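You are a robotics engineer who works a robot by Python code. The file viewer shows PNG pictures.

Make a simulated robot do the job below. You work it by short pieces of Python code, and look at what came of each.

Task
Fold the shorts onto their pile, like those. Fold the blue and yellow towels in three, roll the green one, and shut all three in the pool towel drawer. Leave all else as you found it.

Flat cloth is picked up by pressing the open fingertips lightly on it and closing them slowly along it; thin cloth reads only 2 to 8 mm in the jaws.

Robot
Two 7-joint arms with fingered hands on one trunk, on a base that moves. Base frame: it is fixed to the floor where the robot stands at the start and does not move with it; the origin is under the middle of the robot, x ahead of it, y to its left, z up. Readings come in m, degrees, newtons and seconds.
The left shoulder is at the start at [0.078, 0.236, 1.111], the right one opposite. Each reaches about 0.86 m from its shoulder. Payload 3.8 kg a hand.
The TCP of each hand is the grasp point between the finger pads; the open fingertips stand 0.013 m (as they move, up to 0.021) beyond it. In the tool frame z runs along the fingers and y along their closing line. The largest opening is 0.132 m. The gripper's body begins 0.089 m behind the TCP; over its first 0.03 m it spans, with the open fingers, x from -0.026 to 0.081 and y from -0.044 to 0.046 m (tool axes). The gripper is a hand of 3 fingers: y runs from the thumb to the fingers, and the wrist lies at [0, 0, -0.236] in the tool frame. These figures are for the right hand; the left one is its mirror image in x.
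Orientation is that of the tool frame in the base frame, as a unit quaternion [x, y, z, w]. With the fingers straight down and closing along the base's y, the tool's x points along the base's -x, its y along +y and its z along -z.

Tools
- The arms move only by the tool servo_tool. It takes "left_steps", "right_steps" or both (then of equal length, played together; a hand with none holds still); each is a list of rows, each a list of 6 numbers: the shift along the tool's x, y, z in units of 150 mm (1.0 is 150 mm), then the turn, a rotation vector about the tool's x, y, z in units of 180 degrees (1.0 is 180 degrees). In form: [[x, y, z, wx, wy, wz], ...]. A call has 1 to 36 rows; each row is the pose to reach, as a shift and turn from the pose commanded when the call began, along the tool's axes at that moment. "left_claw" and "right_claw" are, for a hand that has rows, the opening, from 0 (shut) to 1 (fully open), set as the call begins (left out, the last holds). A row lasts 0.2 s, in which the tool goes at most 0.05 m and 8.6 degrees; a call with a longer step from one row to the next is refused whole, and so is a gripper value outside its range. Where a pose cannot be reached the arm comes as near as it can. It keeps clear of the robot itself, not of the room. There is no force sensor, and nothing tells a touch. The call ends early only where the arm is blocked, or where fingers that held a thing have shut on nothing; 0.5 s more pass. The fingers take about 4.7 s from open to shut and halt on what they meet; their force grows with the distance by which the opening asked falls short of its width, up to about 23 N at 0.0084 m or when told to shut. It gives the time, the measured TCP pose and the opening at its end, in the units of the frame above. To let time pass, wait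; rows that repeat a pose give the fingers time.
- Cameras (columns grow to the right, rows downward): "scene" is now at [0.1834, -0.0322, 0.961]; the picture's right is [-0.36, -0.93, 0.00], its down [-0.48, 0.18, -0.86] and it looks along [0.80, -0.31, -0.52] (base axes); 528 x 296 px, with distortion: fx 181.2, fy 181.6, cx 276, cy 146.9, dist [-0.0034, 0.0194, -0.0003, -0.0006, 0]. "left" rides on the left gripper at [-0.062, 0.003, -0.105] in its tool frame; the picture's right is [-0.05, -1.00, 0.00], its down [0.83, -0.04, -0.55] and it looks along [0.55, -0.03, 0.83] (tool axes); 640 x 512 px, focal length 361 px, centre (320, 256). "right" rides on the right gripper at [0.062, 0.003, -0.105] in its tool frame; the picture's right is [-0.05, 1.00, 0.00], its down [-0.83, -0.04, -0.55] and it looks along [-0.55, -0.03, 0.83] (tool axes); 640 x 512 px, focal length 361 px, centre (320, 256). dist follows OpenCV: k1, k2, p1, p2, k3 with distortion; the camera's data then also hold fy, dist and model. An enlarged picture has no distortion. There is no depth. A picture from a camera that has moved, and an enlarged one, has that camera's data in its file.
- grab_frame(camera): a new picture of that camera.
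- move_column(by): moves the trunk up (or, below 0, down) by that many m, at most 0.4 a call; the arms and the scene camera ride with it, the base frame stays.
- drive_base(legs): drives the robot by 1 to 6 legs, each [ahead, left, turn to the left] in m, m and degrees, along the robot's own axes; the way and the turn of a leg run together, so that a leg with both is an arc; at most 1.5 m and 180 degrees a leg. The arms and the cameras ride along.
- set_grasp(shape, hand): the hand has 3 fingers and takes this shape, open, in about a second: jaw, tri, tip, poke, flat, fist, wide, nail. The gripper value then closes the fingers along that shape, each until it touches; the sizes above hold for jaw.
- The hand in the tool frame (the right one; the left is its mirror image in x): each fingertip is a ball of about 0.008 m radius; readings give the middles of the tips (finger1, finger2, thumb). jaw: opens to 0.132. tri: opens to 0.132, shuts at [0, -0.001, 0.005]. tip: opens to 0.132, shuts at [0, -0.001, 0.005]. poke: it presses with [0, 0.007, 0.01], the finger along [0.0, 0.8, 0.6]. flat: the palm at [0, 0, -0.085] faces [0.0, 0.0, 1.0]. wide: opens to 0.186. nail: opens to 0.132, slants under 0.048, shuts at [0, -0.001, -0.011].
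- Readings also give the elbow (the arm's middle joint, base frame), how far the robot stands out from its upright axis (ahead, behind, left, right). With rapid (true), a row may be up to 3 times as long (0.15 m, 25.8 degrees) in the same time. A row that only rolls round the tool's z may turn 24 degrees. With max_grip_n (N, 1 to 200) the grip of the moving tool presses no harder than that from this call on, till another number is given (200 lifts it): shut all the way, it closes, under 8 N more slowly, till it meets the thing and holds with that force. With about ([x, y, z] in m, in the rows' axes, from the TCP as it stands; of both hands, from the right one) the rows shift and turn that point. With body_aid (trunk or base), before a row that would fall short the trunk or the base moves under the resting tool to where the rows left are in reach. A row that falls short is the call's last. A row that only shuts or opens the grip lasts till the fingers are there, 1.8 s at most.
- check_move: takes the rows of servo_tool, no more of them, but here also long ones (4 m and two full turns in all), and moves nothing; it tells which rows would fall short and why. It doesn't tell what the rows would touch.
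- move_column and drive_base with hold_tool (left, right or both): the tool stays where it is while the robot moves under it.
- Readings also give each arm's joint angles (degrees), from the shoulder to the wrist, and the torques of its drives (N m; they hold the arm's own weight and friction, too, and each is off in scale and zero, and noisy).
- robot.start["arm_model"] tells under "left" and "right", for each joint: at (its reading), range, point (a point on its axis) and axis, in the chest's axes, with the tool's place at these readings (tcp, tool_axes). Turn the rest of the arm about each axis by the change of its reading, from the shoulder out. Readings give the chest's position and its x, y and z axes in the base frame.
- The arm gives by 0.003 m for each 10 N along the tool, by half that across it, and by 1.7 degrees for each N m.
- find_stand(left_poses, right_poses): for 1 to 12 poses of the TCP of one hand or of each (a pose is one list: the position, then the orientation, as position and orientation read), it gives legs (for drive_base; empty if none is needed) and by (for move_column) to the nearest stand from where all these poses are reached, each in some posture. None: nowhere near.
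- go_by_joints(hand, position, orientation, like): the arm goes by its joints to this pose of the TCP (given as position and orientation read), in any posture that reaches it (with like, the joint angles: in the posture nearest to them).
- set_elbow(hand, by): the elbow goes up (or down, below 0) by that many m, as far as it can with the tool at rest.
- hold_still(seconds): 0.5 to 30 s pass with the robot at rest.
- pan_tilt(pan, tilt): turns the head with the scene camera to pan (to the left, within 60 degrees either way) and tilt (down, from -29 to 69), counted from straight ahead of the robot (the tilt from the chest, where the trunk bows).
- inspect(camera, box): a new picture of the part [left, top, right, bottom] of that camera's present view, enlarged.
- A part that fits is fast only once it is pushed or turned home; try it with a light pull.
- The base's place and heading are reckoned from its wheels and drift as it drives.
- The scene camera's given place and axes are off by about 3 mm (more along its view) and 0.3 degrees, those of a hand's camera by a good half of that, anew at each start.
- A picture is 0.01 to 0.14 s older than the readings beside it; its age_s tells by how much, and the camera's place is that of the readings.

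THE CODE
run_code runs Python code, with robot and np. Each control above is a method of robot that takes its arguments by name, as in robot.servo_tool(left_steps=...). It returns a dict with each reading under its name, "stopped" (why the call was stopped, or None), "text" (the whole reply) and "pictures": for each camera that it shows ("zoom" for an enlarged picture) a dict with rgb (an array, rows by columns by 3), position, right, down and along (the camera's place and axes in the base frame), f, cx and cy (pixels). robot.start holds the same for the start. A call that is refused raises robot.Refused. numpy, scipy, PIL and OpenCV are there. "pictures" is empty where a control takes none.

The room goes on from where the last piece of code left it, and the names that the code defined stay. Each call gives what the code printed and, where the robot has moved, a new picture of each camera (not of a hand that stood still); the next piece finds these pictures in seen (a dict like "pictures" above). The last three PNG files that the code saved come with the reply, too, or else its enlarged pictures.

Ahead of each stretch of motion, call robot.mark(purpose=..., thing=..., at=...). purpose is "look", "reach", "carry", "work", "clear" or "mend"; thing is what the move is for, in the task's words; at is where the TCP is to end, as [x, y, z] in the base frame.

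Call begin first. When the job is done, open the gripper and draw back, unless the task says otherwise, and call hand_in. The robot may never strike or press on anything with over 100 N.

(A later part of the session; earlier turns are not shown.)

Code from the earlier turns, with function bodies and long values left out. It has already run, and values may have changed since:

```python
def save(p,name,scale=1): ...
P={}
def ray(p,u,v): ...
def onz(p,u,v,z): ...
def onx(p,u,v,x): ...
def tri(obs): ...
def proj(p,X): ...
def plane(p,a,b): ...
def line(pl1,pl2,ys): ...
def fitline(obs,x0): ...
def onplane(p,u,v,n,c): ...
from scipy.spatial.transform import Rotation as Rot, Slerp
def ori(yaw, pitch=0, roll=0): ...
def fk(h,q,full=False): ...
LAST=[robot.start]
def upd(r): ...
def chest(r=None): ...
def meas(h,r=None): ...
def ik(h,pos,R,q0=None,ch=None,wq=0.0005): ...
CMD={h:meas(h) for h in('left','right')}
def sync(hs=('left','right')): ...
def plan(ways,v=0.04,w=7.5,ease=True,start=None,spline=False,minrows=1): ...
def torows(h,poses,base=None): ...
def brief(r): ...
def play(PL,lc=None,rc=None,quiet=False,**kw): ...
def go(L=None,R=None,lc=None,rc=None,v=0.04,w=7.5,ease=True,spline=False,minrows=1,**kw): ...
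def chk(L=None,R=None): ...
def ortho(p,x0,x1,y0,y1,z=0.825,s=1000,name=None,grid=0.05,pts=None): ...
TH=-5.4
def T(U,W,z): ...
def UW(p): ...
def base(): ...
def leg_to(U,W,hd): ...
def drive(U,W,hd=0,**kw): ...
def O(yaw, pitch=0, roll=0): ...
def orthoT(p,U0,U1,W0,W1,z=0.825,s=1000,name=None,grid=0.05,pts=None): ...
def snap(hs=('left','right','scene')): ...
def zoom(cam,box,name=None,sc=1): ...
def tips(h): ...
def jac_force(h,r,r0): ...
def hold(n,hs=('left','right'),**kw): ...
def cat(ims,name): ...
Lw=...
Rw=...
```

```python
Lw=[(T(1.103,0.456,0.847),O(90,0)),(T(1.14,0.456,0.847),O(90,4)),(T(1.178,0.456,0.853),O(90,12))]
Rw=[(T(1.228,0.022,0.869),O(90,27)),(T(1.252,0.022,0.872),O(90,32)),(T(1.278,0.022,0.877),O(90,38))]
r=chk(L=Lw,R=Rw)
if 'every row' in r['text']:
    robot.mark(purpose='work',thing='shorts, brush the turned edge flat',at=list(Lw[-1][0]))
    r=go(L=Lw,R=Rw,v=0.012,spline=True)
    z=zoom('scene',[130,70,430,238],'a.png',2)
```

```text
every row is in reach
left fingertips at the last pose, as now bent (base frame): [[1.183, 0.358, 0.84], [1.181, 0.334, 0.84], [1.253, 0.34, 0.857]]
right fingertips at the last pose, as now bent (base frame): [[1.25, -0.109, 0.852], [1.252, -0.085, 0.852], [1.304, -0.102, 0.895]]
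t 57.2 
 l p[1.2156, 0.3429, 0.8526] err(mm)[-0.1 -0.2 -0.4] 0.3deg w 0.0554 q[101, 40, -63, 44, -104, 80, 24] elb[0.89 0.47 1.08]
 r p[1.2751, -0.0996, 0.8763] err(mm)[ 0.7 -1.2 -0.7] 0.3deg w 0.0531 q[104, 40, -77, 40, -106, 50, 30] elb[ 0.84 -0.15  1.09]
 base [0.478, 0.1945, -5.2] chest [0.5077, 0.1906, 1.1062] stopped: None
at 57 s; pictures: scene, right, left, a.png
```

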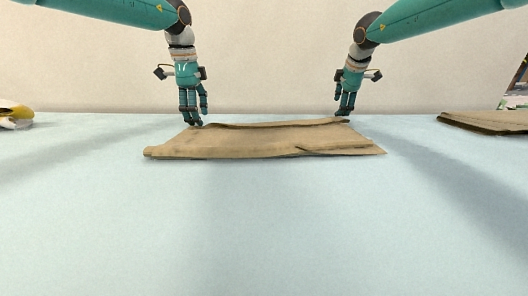

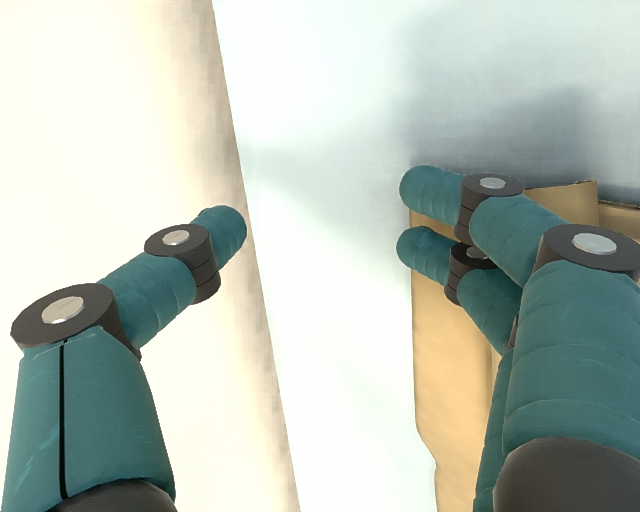

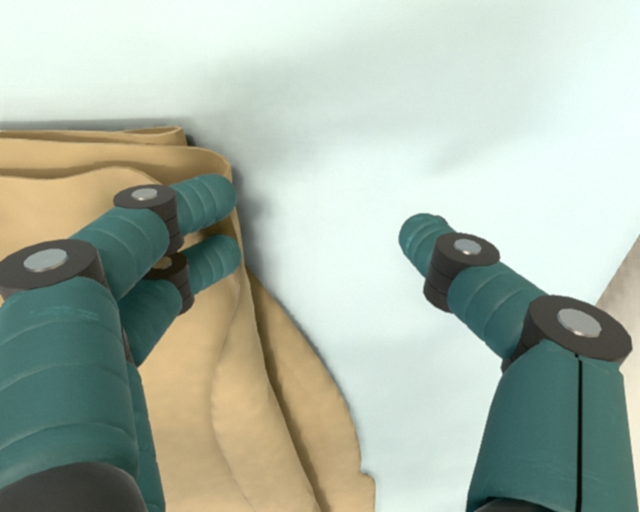

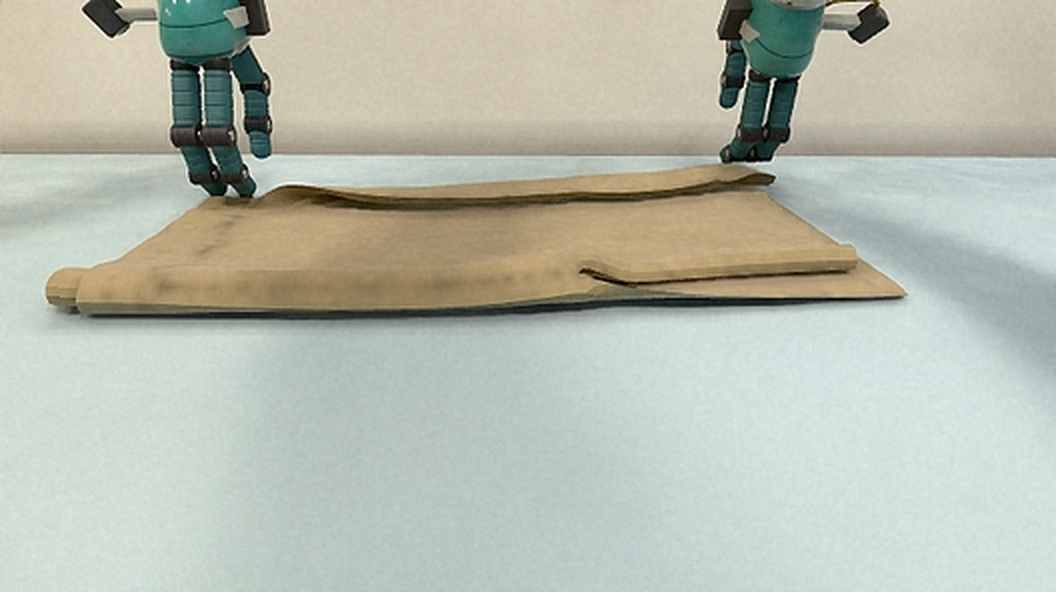

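```python
C0=np.array(robot.start['chest axes']).T
def chest_at(U,W,hd,dz=0):
    Rz=Rot.from_euler('z',TH+hd,degrees=True)
    return T(U,W,0)+Rz.apply([0.032,0,1.1055+dz]),Rz.as_matrix()@C0
def elbow(h,q,ch):
    return UW(ch[1]@fk(h,q,True)[2][3]+ch[0]).round(2)
def test(h,U,W,z,R,b,q0=None):
    ch=chest_at(*b); q,e=ik(h,T(U,W,z),R,q0,ch); print(h,(U,W,z),b,q,e,elbow(h,q,ch)); return q
for b in [(0.457,0.37,0),(0.457,0.44,-12)]:
    test('left',1.105,0.455,0.84,O(0,8),b); test('right',0.965,0.455,0.84,O(0,5),b,[104,40,-77,60,-106,90,130])
b=(0.457,-0.45,0)
for U,z,p in [(1.05,1.31,50),(1.2,1.21,55),(1.3,1.10,60),(1.15,1.0,25),(1.05,0.88,5)]:
    test('left',U,-0.43,z,O(90,p),b,[100,60,-60,90,-100,70,50]); test('right',U,-0.57,z,O(90,p),b,[100,60,-60,90,-100,70,50])
```

```text
left (1.105, 0.455, 0.84) (0.457, 0.37, 0) [ 103.   36.  -70.   63. -101.   84.  -41.] 0.0 [0.85 0.66 1.08]
right (0.965, 0.455, 0.84) (0.457, 0.37, 0) [ 106.   21.  -71.   77. -103.   90.  168.] 0.0 [0.85 0.17 1.08]
left (1.105, 0.455, 0.84) (0.457, 0.44, -12) [  99.   47.  -69.   74. -101.   84.  -29.] 0.0 [0.9  0.7  1.08]
right (0.965, 0.455, 0.84) (0.457, 0.44, -12) [ 107.   16.  -71.   74. -102.   89.  158.] 0.0 [0.81 0.19 1.07]
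left (1.05, -0.43, 1.31) (0.457, -0.45, 0) [ 144.   43.  -63.   77. -109.   99.   62.] 0.0 [ 0.79 -0.18  1.31]
right (1.05, -0.57, 1.31) (0.457, -0.45, 0) [ 139.   57.  -58.   87. -106.  100.   57.] 0.0 [ 0.78 -0.8   1.29]
left (1.2, -0.43, 1.21) (0.457, -0.45, 0) [ 131.   36.  -69.   61. -122.   77.   55.] 0.0 [ 0.84 -0.21  1.24]
right (1.2, -0.57, 1.21) (0.457, -0.45, 0) [ 126.   50.  -65.   73. -120.   77.   51.] 0.0 [ 0.83 -0.78  1.23]
left (1.3, -0.43, 1.1) (0.457, -0.45, 0) [ 123.   23.  -75.   36. -128.   54.   52.] 0.0 [ 0.85 -0.27  1.17]
right (1.3, -0.57, 1.1) (0.457, -0.45, 0) [ 117.   40.  -70.   53. -130.   55.   50.] 0.0 [ 0.85 -0.74  1.17]
left (1.15, -0.43, 1.0) (0.457, -0.45, 0) [ 118.   32.  -69.   60. -107.   85.   54.] 0.0 [ 0.86 -0.21  1.16]
right (1.15, -0.57, 1.0) (0.457, -0.45, 0) [ 113.   47.  -67.   72. -105.   84.   50.] 0.0 [ 0.84 -0.78  1.16]
left (1.05, -0.43, 0.88) (0.457, -0.45, 0) [108.  33. -70.  71. -97.  90.  61.] 0.0 [ 0.86 -0.19  1.11]
right (1.05, -0.57, 0.88) (0.457, -0.45, 0) [103.  48. -69.  82. -95.  89.  56.] 0.0 [ 0.84 -0.8   1.11]
at 57 s; pictures: none, as the robot has not moved
```

```python
robot.mark(purpose='reach',thing='shorts, waistband',at=list(T(1.105,0.455,0.95)))
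Lw=[(T(1.17,0.45,0.90),O(85,14)),(T(1.11,0.35,0.99),O(10,15))]
Rw=[(T(1.25,0.03,0.92),O(88,35)),(T(0.99,0.22,1.0),O(35,10))]
r=chk(L=Lw,R=Rw)
if 'every row' in r['text']:
    r=go(L=Lw,R=Rw,spline=True,lc=0.45,rc=0.45)
    r=drive(0.457,0.37)
    snap(); a=orthoT(P['left'],0.85,1.35,0.1,0.6,z=0.83,s=1200); b=orthoT(P['right'],0.85,1.35,0.1,0.6,z=0.83,s=1200); cat([a,b],'b.png')
    z=zoom('scene',[180,90,460,247],'a.png',2)
```

```text
every row is in reach
left fingertips at the last pose, as now bent (base frame): [[1.149, 0.281, 0.986], [1.125, 0.279, 0.98], [1.142, 0.207, 0.988]]
right fingertips at the last pose, as now bent (base frame): [[0.981, 0.149, 0.99], [1.001, 0.162, 0.993], [1.024, 0.095, 0.999]]
t 60.3 
 l p[1.1391, 0.2437, 0.9897] err(mm)[ 1.1 -0.3 -0.3] 0.2deg w 0.0589 q[113, 45, -65, 71, -99, 92, -30] elb[0.89 0.48 1.16]
 r p[1.0063, 0.1257, 0.9993] err(mm)[-0.  -0.2 -0.7] 0.4deg w 0.0589 q[120, 42, -71, 90, -88, 95, 129] elb[ 0.83 -0.14  1.19]
 base [0.4779, 0.1945, -5.2] chest [0.5081, 0.1904, 1.1053] stopped: None
leg [-0.     0.131 -0.2  ] took 2.1 now UW [0.4564 0.3687] hd -0.1 None chest [0.5212, 0.3214, 1.1052]
at 62 s; pictures: scene, right, left, b.png, a.png
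```

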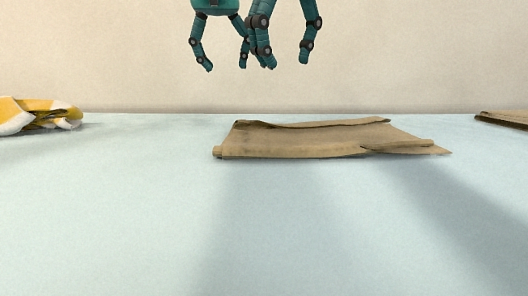

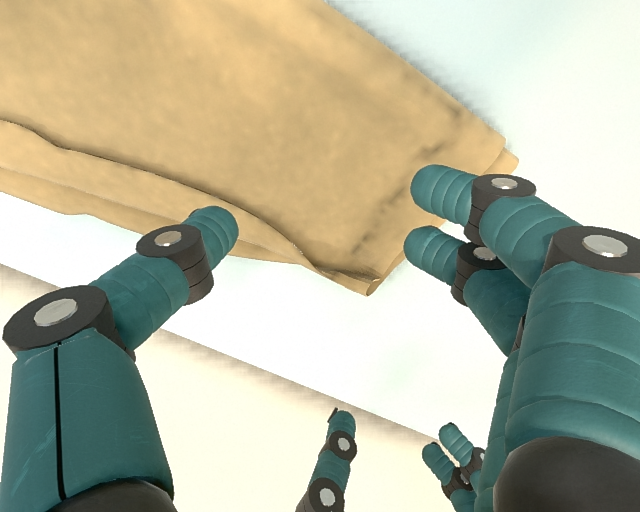

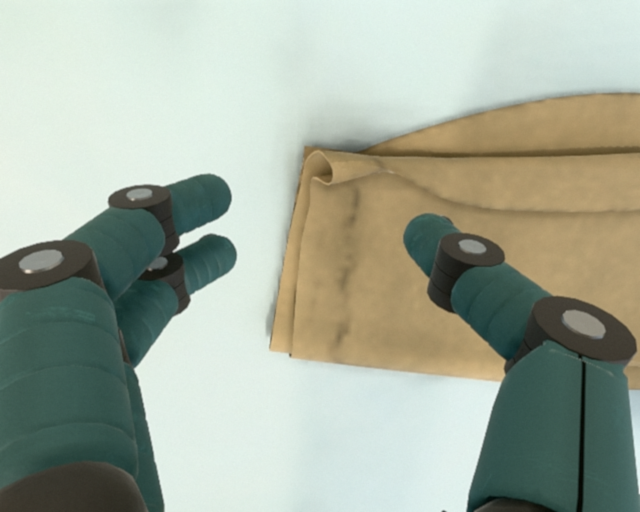

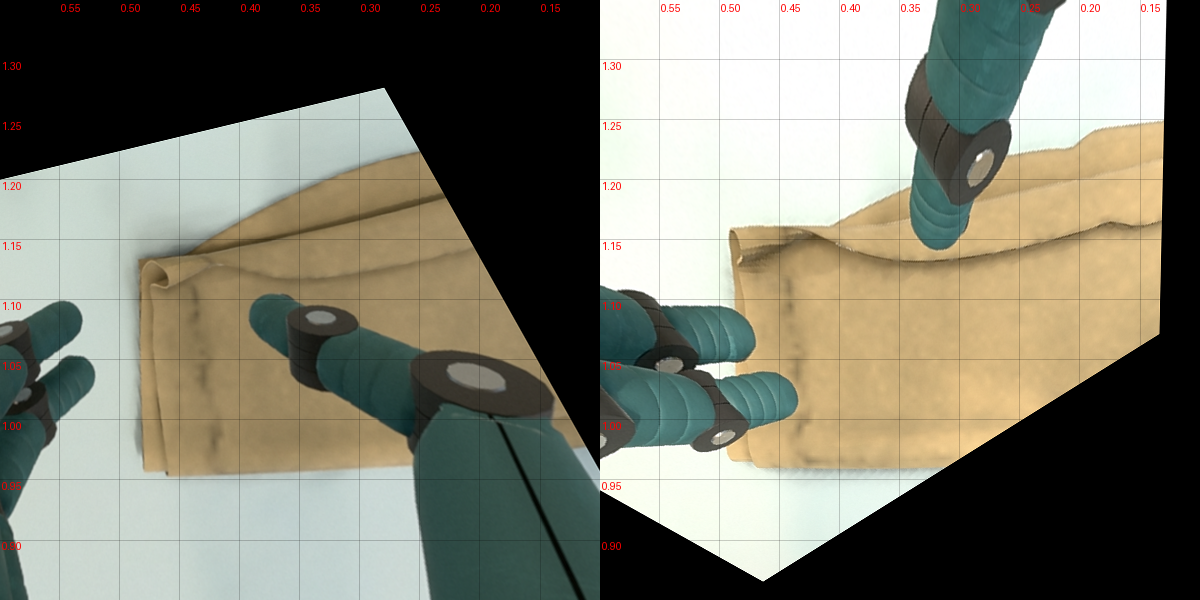

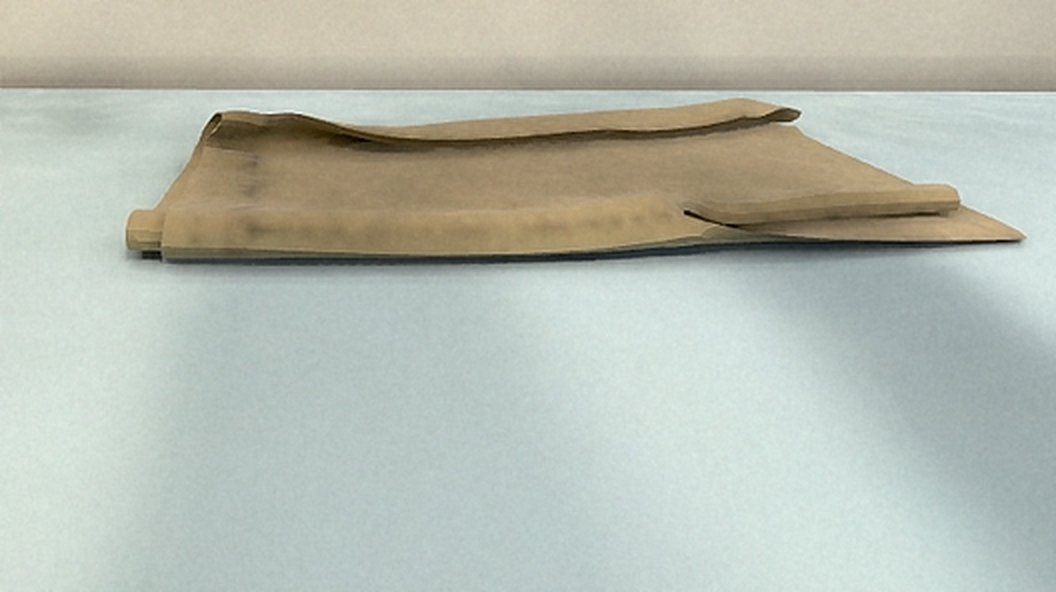

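```python
def tipset(w):
    y=0.008+w/2
    return np.array([[0.012,y,0.0052],[-0.012,y,0.0052],[0,-y-0.001,0.004]])
def level(R,w):
    """tilt R about the tool x so that thumb and the lowest finger are equally low"""
    t=tipset(w)
    for _ in range(5):
        z=R.apply(t)[:,2]; d=z[2]-z[:2].min()
        g=(R*Rot.from_rotvec([0.01,0,0])).apply(t)[:,2]; dd=(g[2]-g[:2].min()-d)/0.01
        R=R*Rot.from_rotvec([-d/dd,0,0])
    return R
def at(U,W,zb,R,w,lev=True):
    """pose with the lowest fingertip's underside at zb"""
    if lev: R=level(R,w)
    return T(U,W,zb+0.008-R.apply(tipset(w))[:,2].min()),R
Lw=[at(1.08,0.41,0.90,O(0,20),.132),at(1.08,0.395,0.831,O(0,22),.132),at(1.14,0.395,0.831,O(0,26),.132),at(1.215,0.395,0.831,O(0,32),.132)]
Rw=[at(1.10,0.17,0.90,O(5,22),.132),at(1.12,0.135,0.833,O(0,26),.132),at(1.195,0.135,0.833,O(0,31),.132),at(1.28,0.135,0.833,O(0,38),.132)]
r=chk(L=Lw,R=Rw)
if 'every row' in r['text']:
    robot.mark(purpose='work',thing='shorts, brush the turned edge flat',at=list(Lw[-1][0]))
    r=go(L=Lw[:2],R=Rw[:2],lc=1,rc=1,v=0.02,spline=True)
    z=zoom('scene',[180,90,460,247],'a.png',2)
```

```text
every row is in reach
left fingertips at the last pose, as now bent (base frame): [[1.262, 0.314, 0.85], [1.242, 0.316, 0.837], [1.247, 0.24, 0.841]]
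right fingertips at the last pose, as now bent (base frame): [[1.283, 0.053, 0.84], [1.301, 0.05, 0.854], [1.288, -0.024, 0.844]]
t 66.2 
 l p[1.1125, 0.2909, 0.8453] err(mm)[ 0.1 -0.7 -0.2] 0.2deg w 0.1319 q[104, 36, -74, 82, -116, 81, -19] elb[0.91 0.57 1.08]
 r p[1.1275, 0.0295, 0.8479] err(mm)[-0.2  0.5  0.1] 0.3deg w 0.1319 q[95, 64, -72, 88, -109, 63, 140] elb[ 0.78 -0.14  1.1 ]
 base [0.4891, 0.3243, -5.5] chest [0.5207, 0.3212, 1.1059] stopped: None
at 66 s; pictures: scene, right, left, a.png
```

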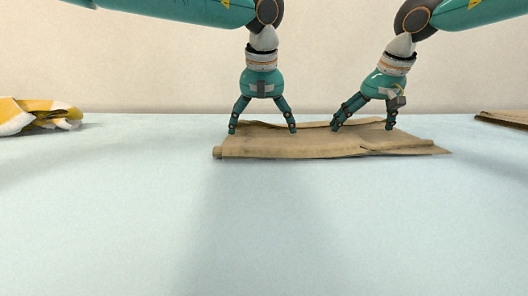

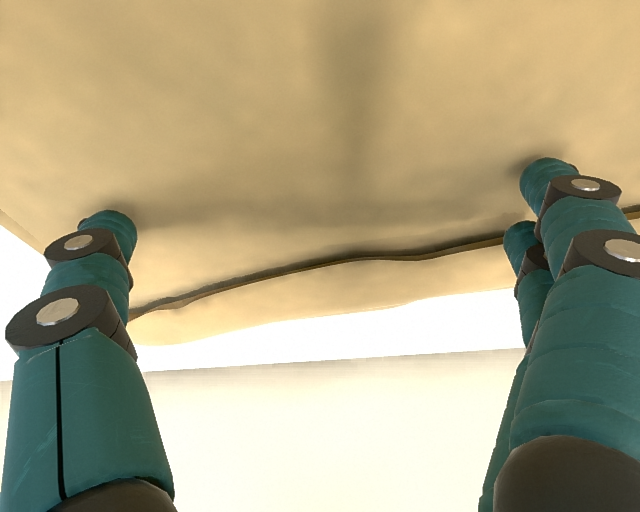

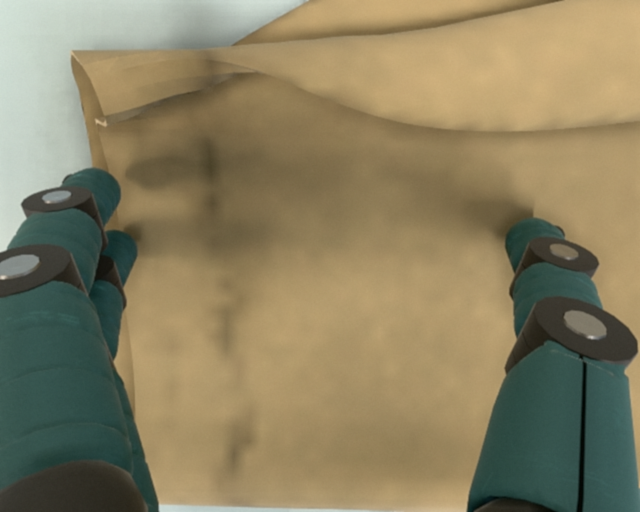

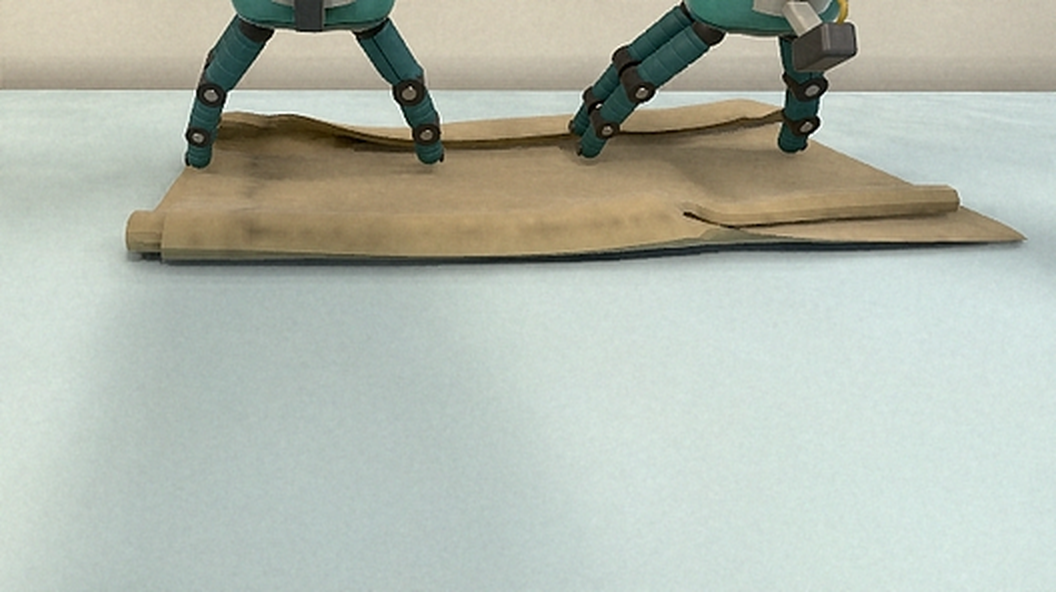

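```python
r=go(L=Lw[2:],R=Rw[2:],v=0.015,spline=True)
z=zoom('scene',[180,90,460,247],'a.png',2)
```

```text
t 69.1 
 l p[1.2465, 0.2778, 0.8461] err(mm)[-0.3 -1.1  0. ] 0.4deg w 0.1319 q[107, 20, -75, 41, -119, 64, -39] elb[0.9  0.48 1.08]
 r p[1.2866, 0.0141, 0.8485] err(mm)[-0.4  0.2  0.2] 0.3deg w 0.1319 q[98, 40, -68, 38, -106, 47, 111] elb[ 0.84 -0.03  1.07]
 base [0.4891, 0.3243, -5.5] chest [0.5207, 0.321, 1.1059] stopped: None
at 69 s; pictures: scene, right, left, a.png
```

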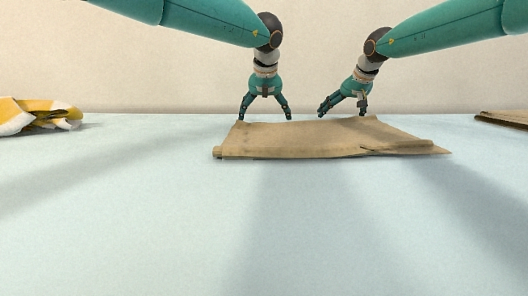

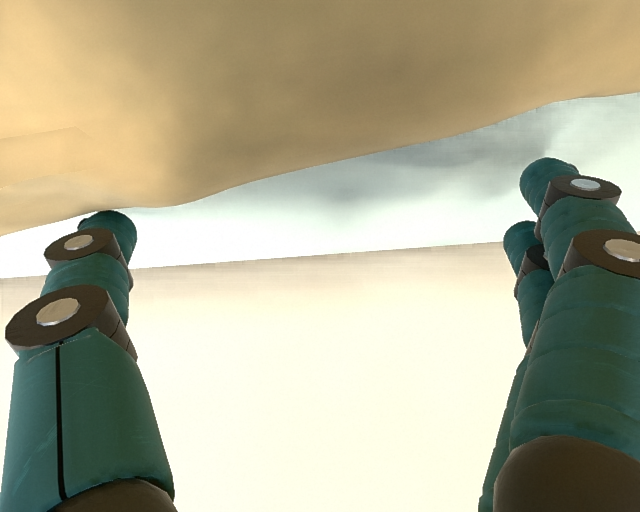

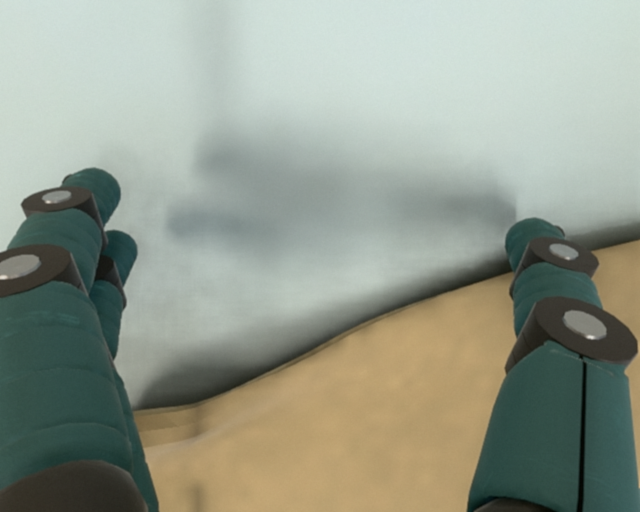

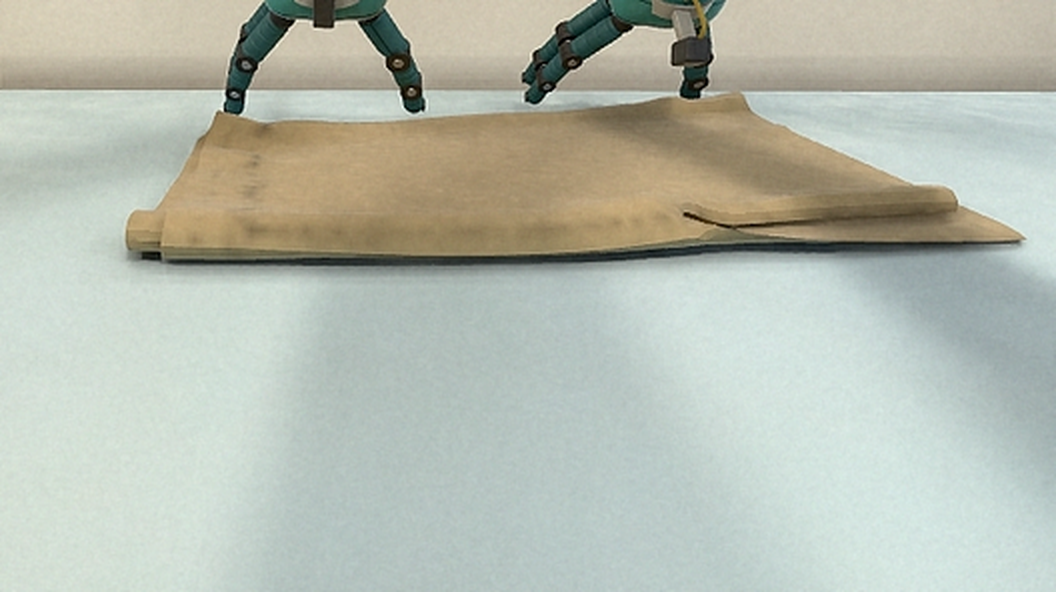

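```python
Lw=[(T(1.205,0.40,0.895),O(0,28)),(T(1.13,0.42,0.90),O(0,8)),at(1.11,0.422,0.858,O(0,4),.058)]
Rw=[(T(1.265,0.145,0.905),O(0,35)),(T(1.04,0.35,0.92),O(8,10)),at(0.987,0.422,0.858,O(10,5),.058)]
r=chk(L=Lw,R=Rw)
if 'every row' in r['text']:
    robot.mark(purpose='reach',thing='shorts, waistband',at=list(Lw[-1][0]))
    r=go(L=Lw,R=Rw,lc=0.44,rc=0.44,v=0.03,spline=True)
    snap(); a=orthoT(P['left'],0.88,1.2,0.3,0.55,z=0.83,s=2200,pts=tips('left')); b=orthoT(P['right'],0.88,1.2,0.3,0.55,z=0.83,s=2200,pts=tips('right')); cat([a,b],'b.png')
    z=zoom('scene',[180,60,400,183],'a.png',2)
```

```text
every row is in reach
left fingertips at the last pose, as now bent (base frame): [[1.164, 0.388, 0.869], [1.14, 0.39, 0.867], [1.138, 0.24, 0.865]]
right fingertips at the last pose, as now bent (base frame): [[1.005, 0.4, 0.867], [1.029, 0.402, 0.868], [1.029, 0.252, 0.865]]
t 72.9 
 l p[1.145, 0.3147, 0.8706] err(mm)[ 0.2 -1.  -0.4] 0.3deg w 0.0577 q[108, 28, -69, 50, -99, 90, -46] elb[0.91 0.52 1.1 ]
 r p[1.0218, 0.3265, 0.8708] err(mm)[-0.5 -0.7 -0.3] 0.1deg w 0.0574 q[110, 28, -73, 80, -95, 87, 154] elb[0.87 0.05 1.1 ]
 base [0.4891, 0.3243, -5.5] chest [0.5213, 0.321, 1.1042] stopped: None
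Traceback (most recent call last):
  File "code37", line 7, in <module>
    snap(); a=orthoT(P['left'],0.88,1.2,0.3,0.55,z=0.83,s=2200,pts=tips('left')); b=orthoT(P['right'],0.88,1.2,0.3,0.55,z=0.83,s=2200,pts=tips('right')); cat([a,b],'b.png')
              ~~~~~~^^^^^^^^^^^^^^^^^^^^^^^^^^^^^^^^^^^^^^^^^^^^^^^^^^^^^^^^^^^^
  File "code16", line 17, in orthoT
    return ortho(q,U0,U1,W0,W1,z,s,name,grid,pts)
  File "code13", line 14, in ortho
    for t in (pts or []):
              ^^^^^^^^^
ValueError: The truth value of an array with more than one element is ambiguous. Use a.any() or a.all()
at 73 s; pictures: scene, right, left
```

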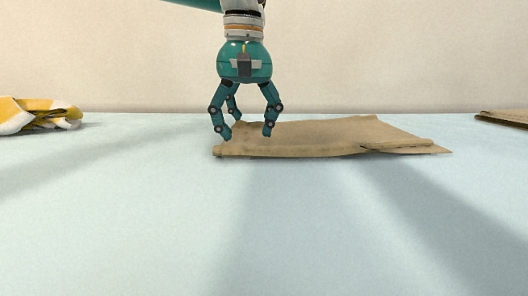

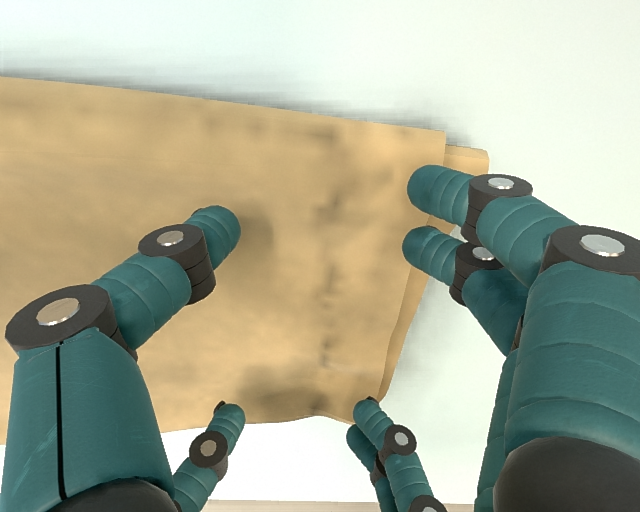

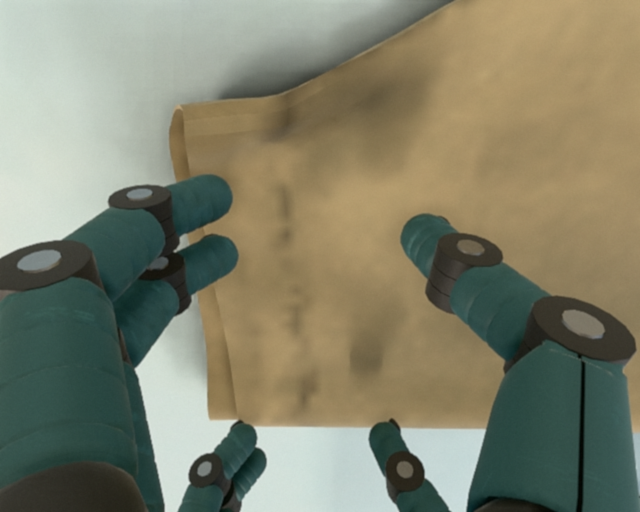

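```python
snap(); a=orthoT(P['left'],0.88,1.2,0.3,0.55,z=0.83,s=2200,pts=list(tips('left'))); b=orthoT(P['right'],0.88,1.2,0.3,0.55,z=0.83,s=2200,pts=list(tips('right'))); cat([a,b],'b.png')
```

```text
at 73 s; pictures: b.png
```

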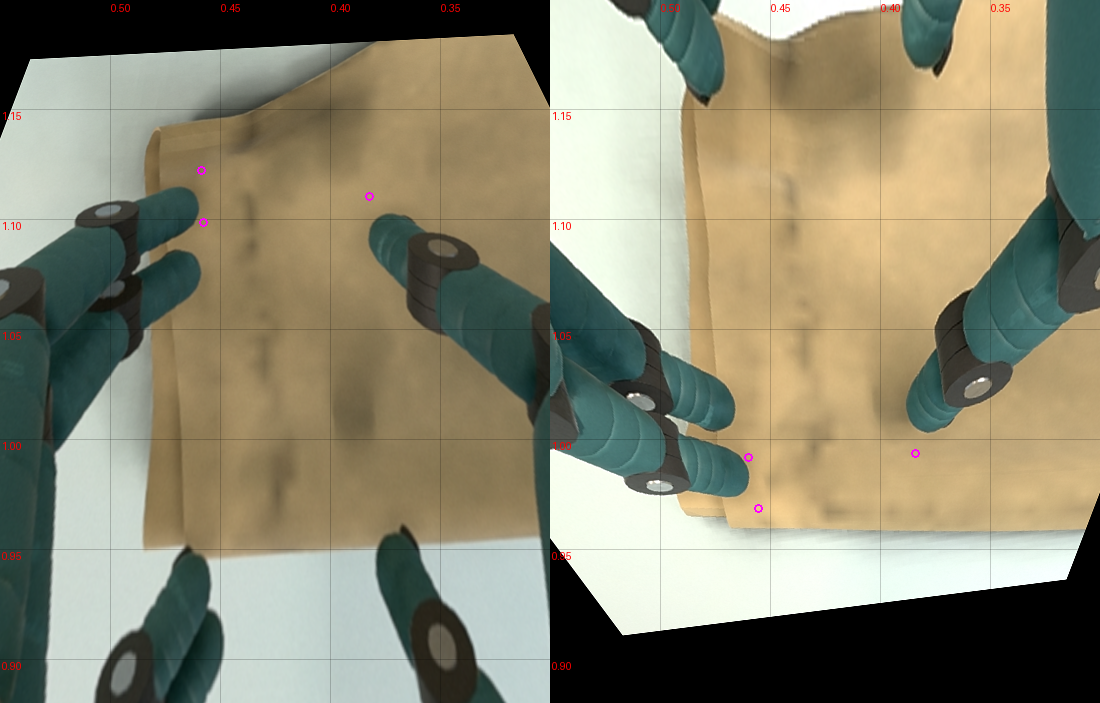

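```python
r0=LAST[0]
r=go(L=at(1.108,0.428,0.821,O(0,4),.058),R=at(0.99,0.426,0.823,O(10,5),.058),v=0.01)
print(jac_force('left',r,r0),jac_force('right',r,r0)); print(tips('left'),tips('right'))
```

```text
t 74.6 
 l p[1.1435, 0.3215, 0.8354] err(mm)[ 0.1 -0.3  1.4] 0.4deg w 0.0577 q[105, 28, -70, 51, -100, 87, -45] elb[0.91 0.53 1.08]
 r p[1.0258, 0.3308, 0.8395] err(mm)[ 0.1 -0.1  3.4] 0.3deg w 0.0574 q[107, 27, -74, 77, -98, 84, 153] elb[0.87 0.06 1.09]
 base [0.4891, 0.3243, -5.5] chest [0.5205, 0.3209, 1.1045] stopped: None
[-0.   0.6  2.8] [ 1.2 -0.4  6.1]
[[1.1203 0.4652 0.8325]
 [1.0966 0.4634 0.8307]
 [1.1085 0.3888 0.8303]] [[0.9722 0.4594 0.8352]
 [0.9952 0.4631 0.8365]
 [0.9977 0.3886 0.834 ]]
at 75 s; pictures: scene, right, left
```

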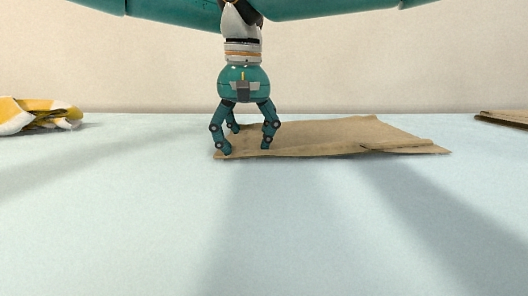

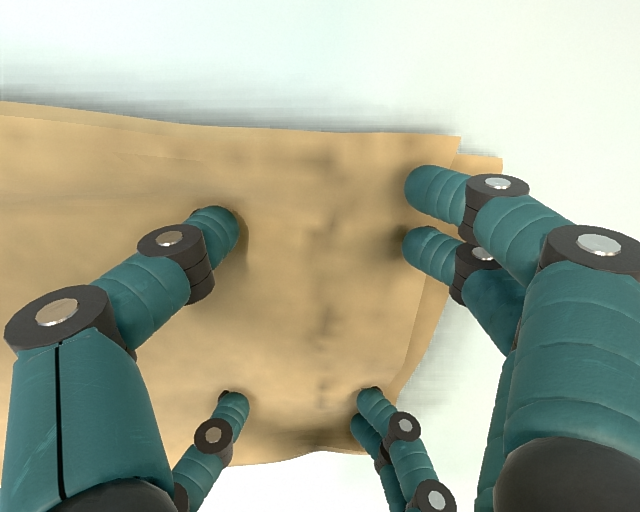

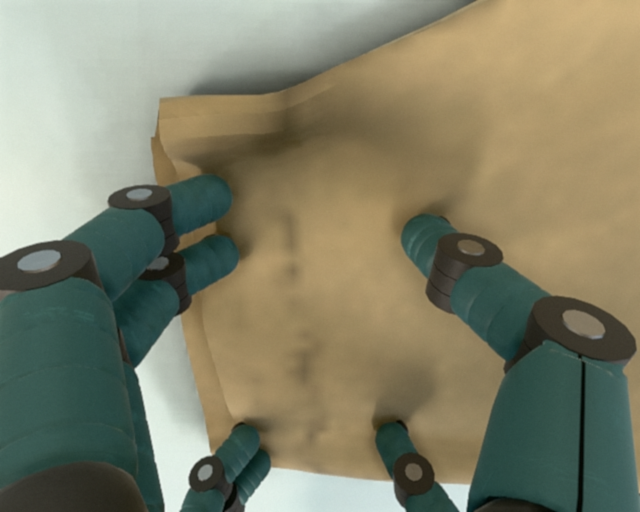

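```python
robot.mark(purpose='work',thing='shorts, pinch the waistband',at=list(CMD['left'][0]))
r=play({'left':[(CMD['left'][0]-[0,0,0.001],CMD['left'][1])]*2,'right':[(CMD['right'][0]+[0,0,0.0005],CMD['right'][1])]*2},lc=0,rc=0)
if max(r['left_grip_width'],r['right_grip_width'])>0.02: r=hold(2)
print(r['left_fingertips'],r['right_fingertips'])
z=zoom('scene',[190,100,320,173],'a.png',2)
```

```text
t 75.6 
 l p[1.1436, 0.3222, 0.8353] err(mm)[0.2 0.4 2.3] 0.3deg w 0.0415 q[105, 28, -70, 51, -100, 87, -45] elb[0.91 0.53 1.08]
 r p[1.0257, 0.3318, 0.8395] err(mm)[0.  0.9 2.9] 0.3deg w 0.0447 q[107, 27, -74, 77, -98, 84, 153] elb[0.87 0.06 1.09]
 base [0.4891, 0.3243, -5.5] chest [0.5206, 0.3212, 1.1044] stopped: None
t 76.5 
 l p[1.1433, 0.3218, 0.8358] err(mm)[-0.1 -0.   2.8] 0.3deg w 0.0151 q[105, 28, -70, 51, -100, 87, -45] elb[0.91 0.53 1.08]
 r p[1.0255, 0.332, 0.8402] err(mm)[-0.2  1.1  3.6] 0.5deg w 0.0220 q[107, 27, -74, 77, -98, 84, 153] elb[0.87 0.06 1.09]
 base [0.4891, 0.3243, -5.5] chest [0.5204, 0.3213, 1.1044] stopped: None
[[-0.0123, 0.018, 0.0063], [0.012, 0.0203, 0.0052], [-0.0008, -0.0163, 0.0044]] [[0.0121, 0.0219, 0.0041], [-0.0128, 0.0197, 0.0051], [-0.0006, -0.0206, 0.0048]]
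at 77 s; pictures: scene, right, left, a.png
```

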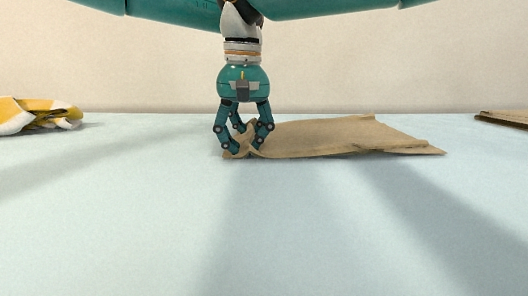

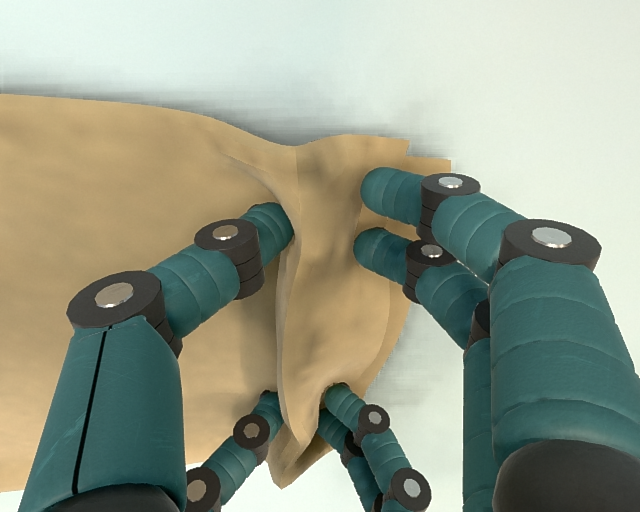

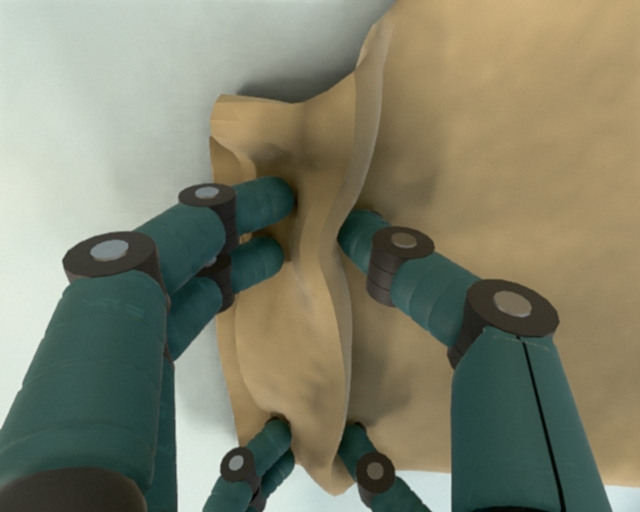

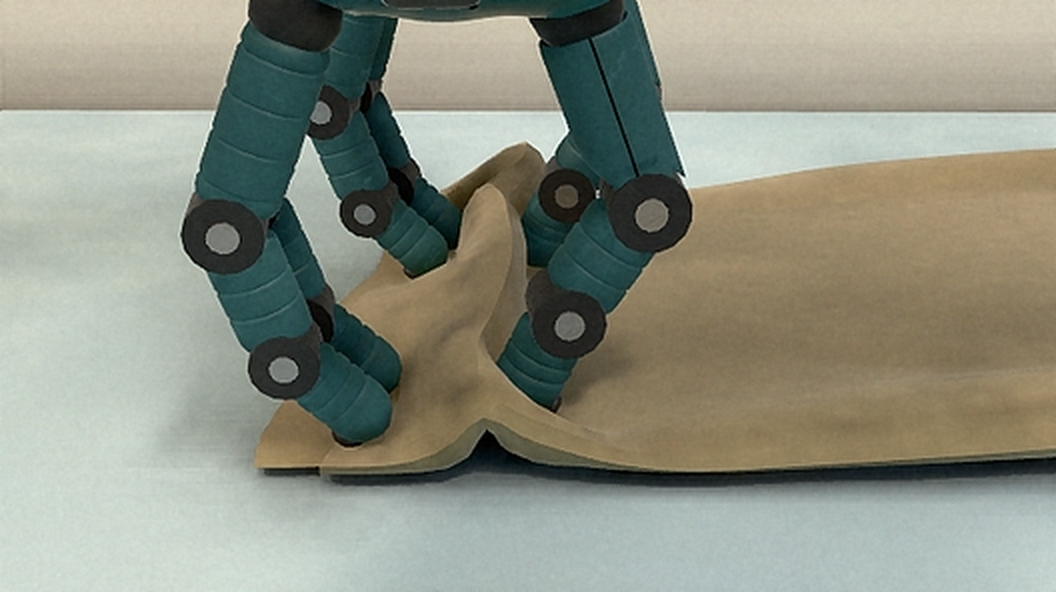

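```python
r=upd(robot.hold_still(seconds=0.8)); brief(r)
print(r['left_fingertips'],r['right_fingertips'])
z=zoom('scene',[190,100,320,173],'a.png',2)
```

```text
t 79.3 
 l p[1.1431, 0.3209, 0.8366] err(mm)[-0.3 -0.9  3.6] 0.5deg w 0.0035 q[105, 28, -70, 51, -100, 87, -45] elb[0.91 0.53 1.08]
 r p[1.0262, 0.3308, 0.84] err(mm)[ 0.5 -0.1  3.4] 0.3deg w 0.0067 q[107, 27, -74, 77, -98, 84, 153] elb[0.87 0.06 1.09]
 base [0.4891, 0.3243, -5.5] chest [0.5204, 0.3211, 1.1044] stopped: None
[[-0.012, 0.0079, 0.0064], [0.0117, 0.0103, 0.005], [0.0002, -0.0105, 0.0046]] [[0.0122, 0.0061, 0.0034], [-0.0124, 0.0053, 0.0045], [0.0002, -0.0157, 0.0034]]
at 79 s; pictures: scene, right, left, a.png
```

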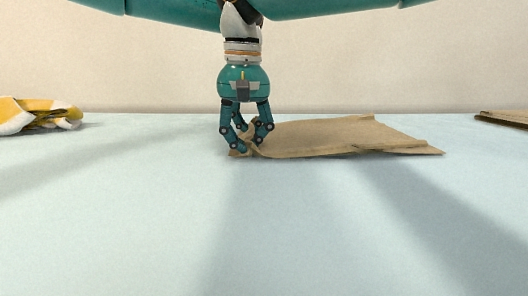

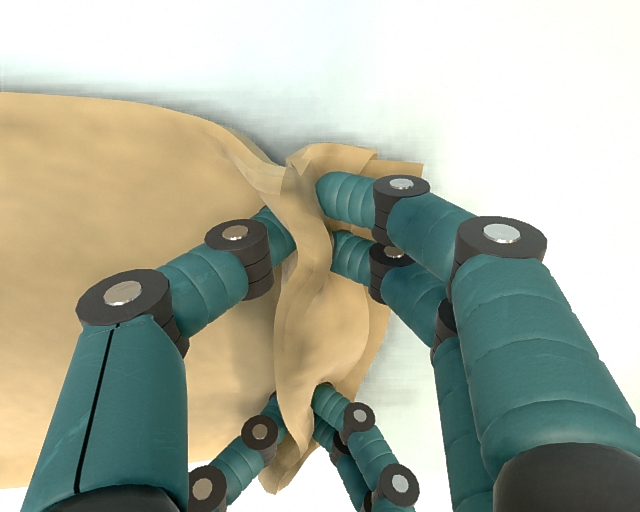

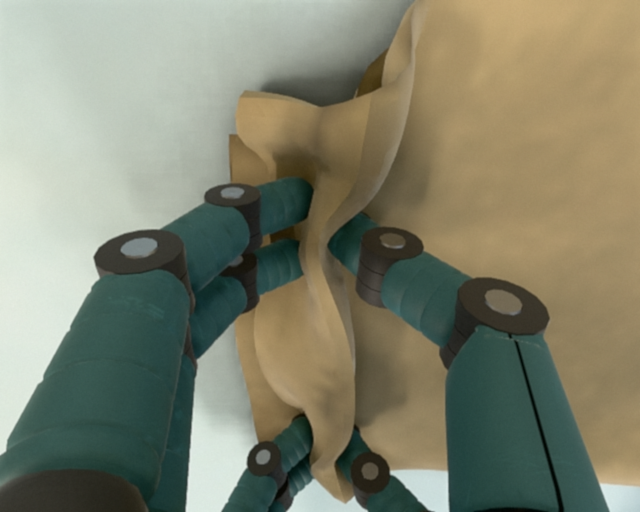

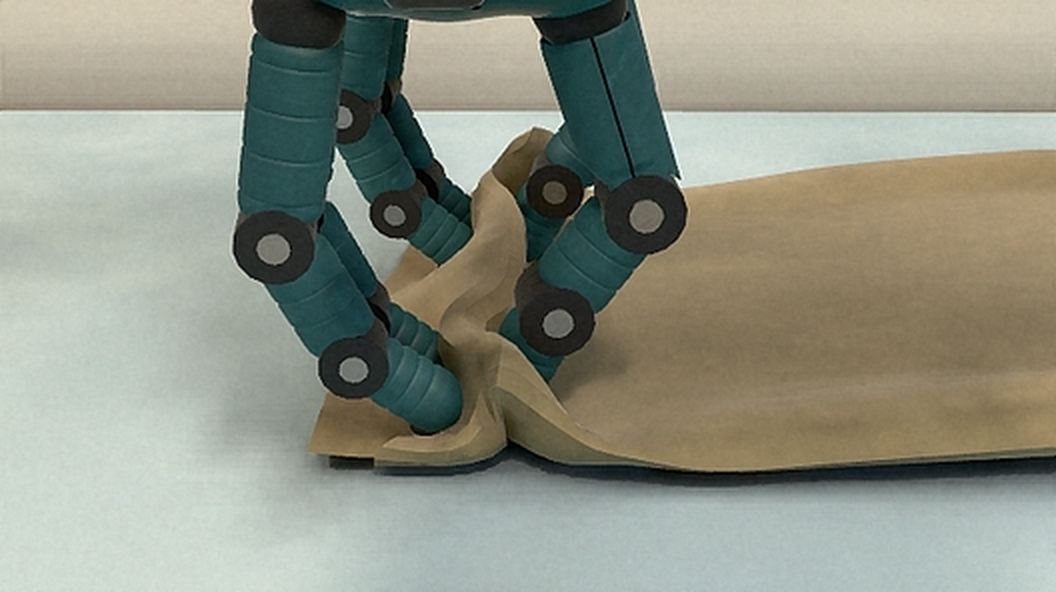

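```python
robot.mark(purpose='carry',thing='shorts to their pile',at=list(T(1.05,-0.5,0.88)))
r=go(L=[(T(1.108,0.425,0.88),O(0,5)),(T(1.105,0.40,0.97),O(0,8))],R=[(T(0.99,0.423,0.884),O(10,6)),(T(0.985,0.398,0.974),O(10,9))],v=0.025,spline=True)
z=zoom('scene',[150,0,430,157],'a.png',2)
```

```text
t 81.1 
 l p[1.1377, 0.2937, 0.9695] err(mm)[-0.  -0.5 -0.5] 0.2deg w 0.0032 q[116, 30, -66, 53, -97, 95, -42] elb[0.91 0.52 1.15]
 r p[1.0182, 0.303, 0.9738] err(mm)[ 0.1 -0.5 -0.2] 0.3deg w 0.0061 q[118, 34, -69, 84, -91, 96, 156] elb[0.86 0.04 1.16]
 base [0.4891, 0.3243, -5.5] chest [0.5216, 0.3211, 1.1043] stopped: None
at 81 s; pictures: scene, right, left, a.png
```

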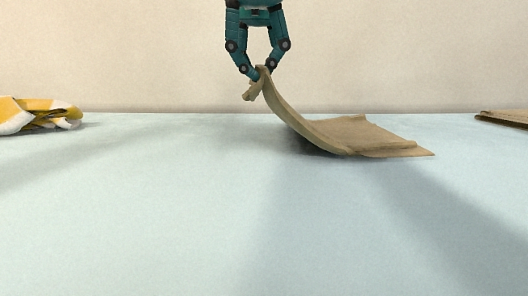

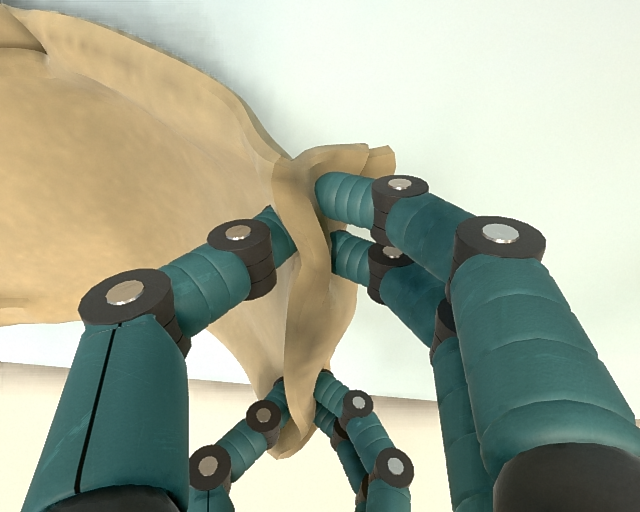

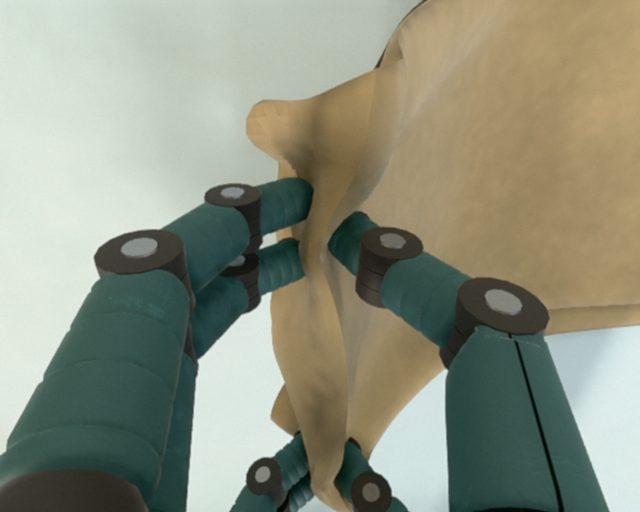

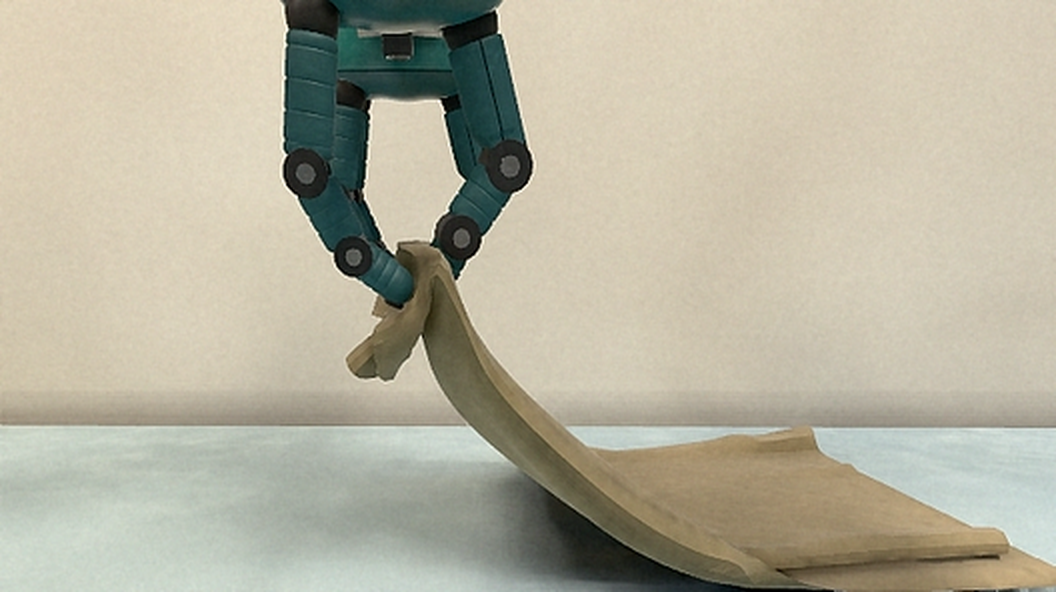

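```python
def pair(U,W,z,psi,p,sep=0.122,yl=0,yr=10,dz=0.0):
    d=np.array([np.cos(np.radians(psi)),np.sin(np.radians(psi))])*sep/2
    return (T(U+d[0],W+d[1],z-dz),O(psi+yl,p)),(T(U-d[0],W-d[1],z+dz),O(psi+yr,p))
ws=[pair(1.035,0.35,1.11,8,18),pair(1.0,0.35,1.24,35,33),pair(0.995,0.36,1.28,62,40),pair(1.0,0.37,1.29,90,45)]
Lw=[w[0] for w in ws];Rw=[w[1] for w in ws]
r=chk(L=Lw,R=Rw)
if 'every row' in r['text']:
    r=go(L=Lw,R=Rw,v=0.03,w=5,spline=True)
```

```text
every row is in reach
left fingertips at the last pose, as now bent (base frame): [[1.035, 0.347, 1.279], [1.03, 0.323, 1.28], [1.046, 0.334, 1.295]]
right fingertips at the last pose, as now bent (base frame): [[1.023, 0.201, 1.286], [1.024, 0.225, 1.282], [1.036, 0.215, 1.298]]
t 86.6 
 l p[1.0354, 0.3342, 1.2891] err(mm)[-0.7 -0.8 -0.9] 0.1deg w 0.0035 q[146, 53, -66, 91, -97, 101, 68] elb[0.84 0.62 1.32]
 r p[1.0246, 0.2145, 1.2896] err(mm)[-0.   1.  -0.4] 0.2deg w 0.0058 q[149, 53, -70, 90, -95, 99, 58] elb[ 0.77 -0.02  1.33]
 base [0.4891, 0.3243, -5.5] chest [0.5215, 0.3212, 1.1044] stopped: None
at 87 s; pictures: scene, right, left
```

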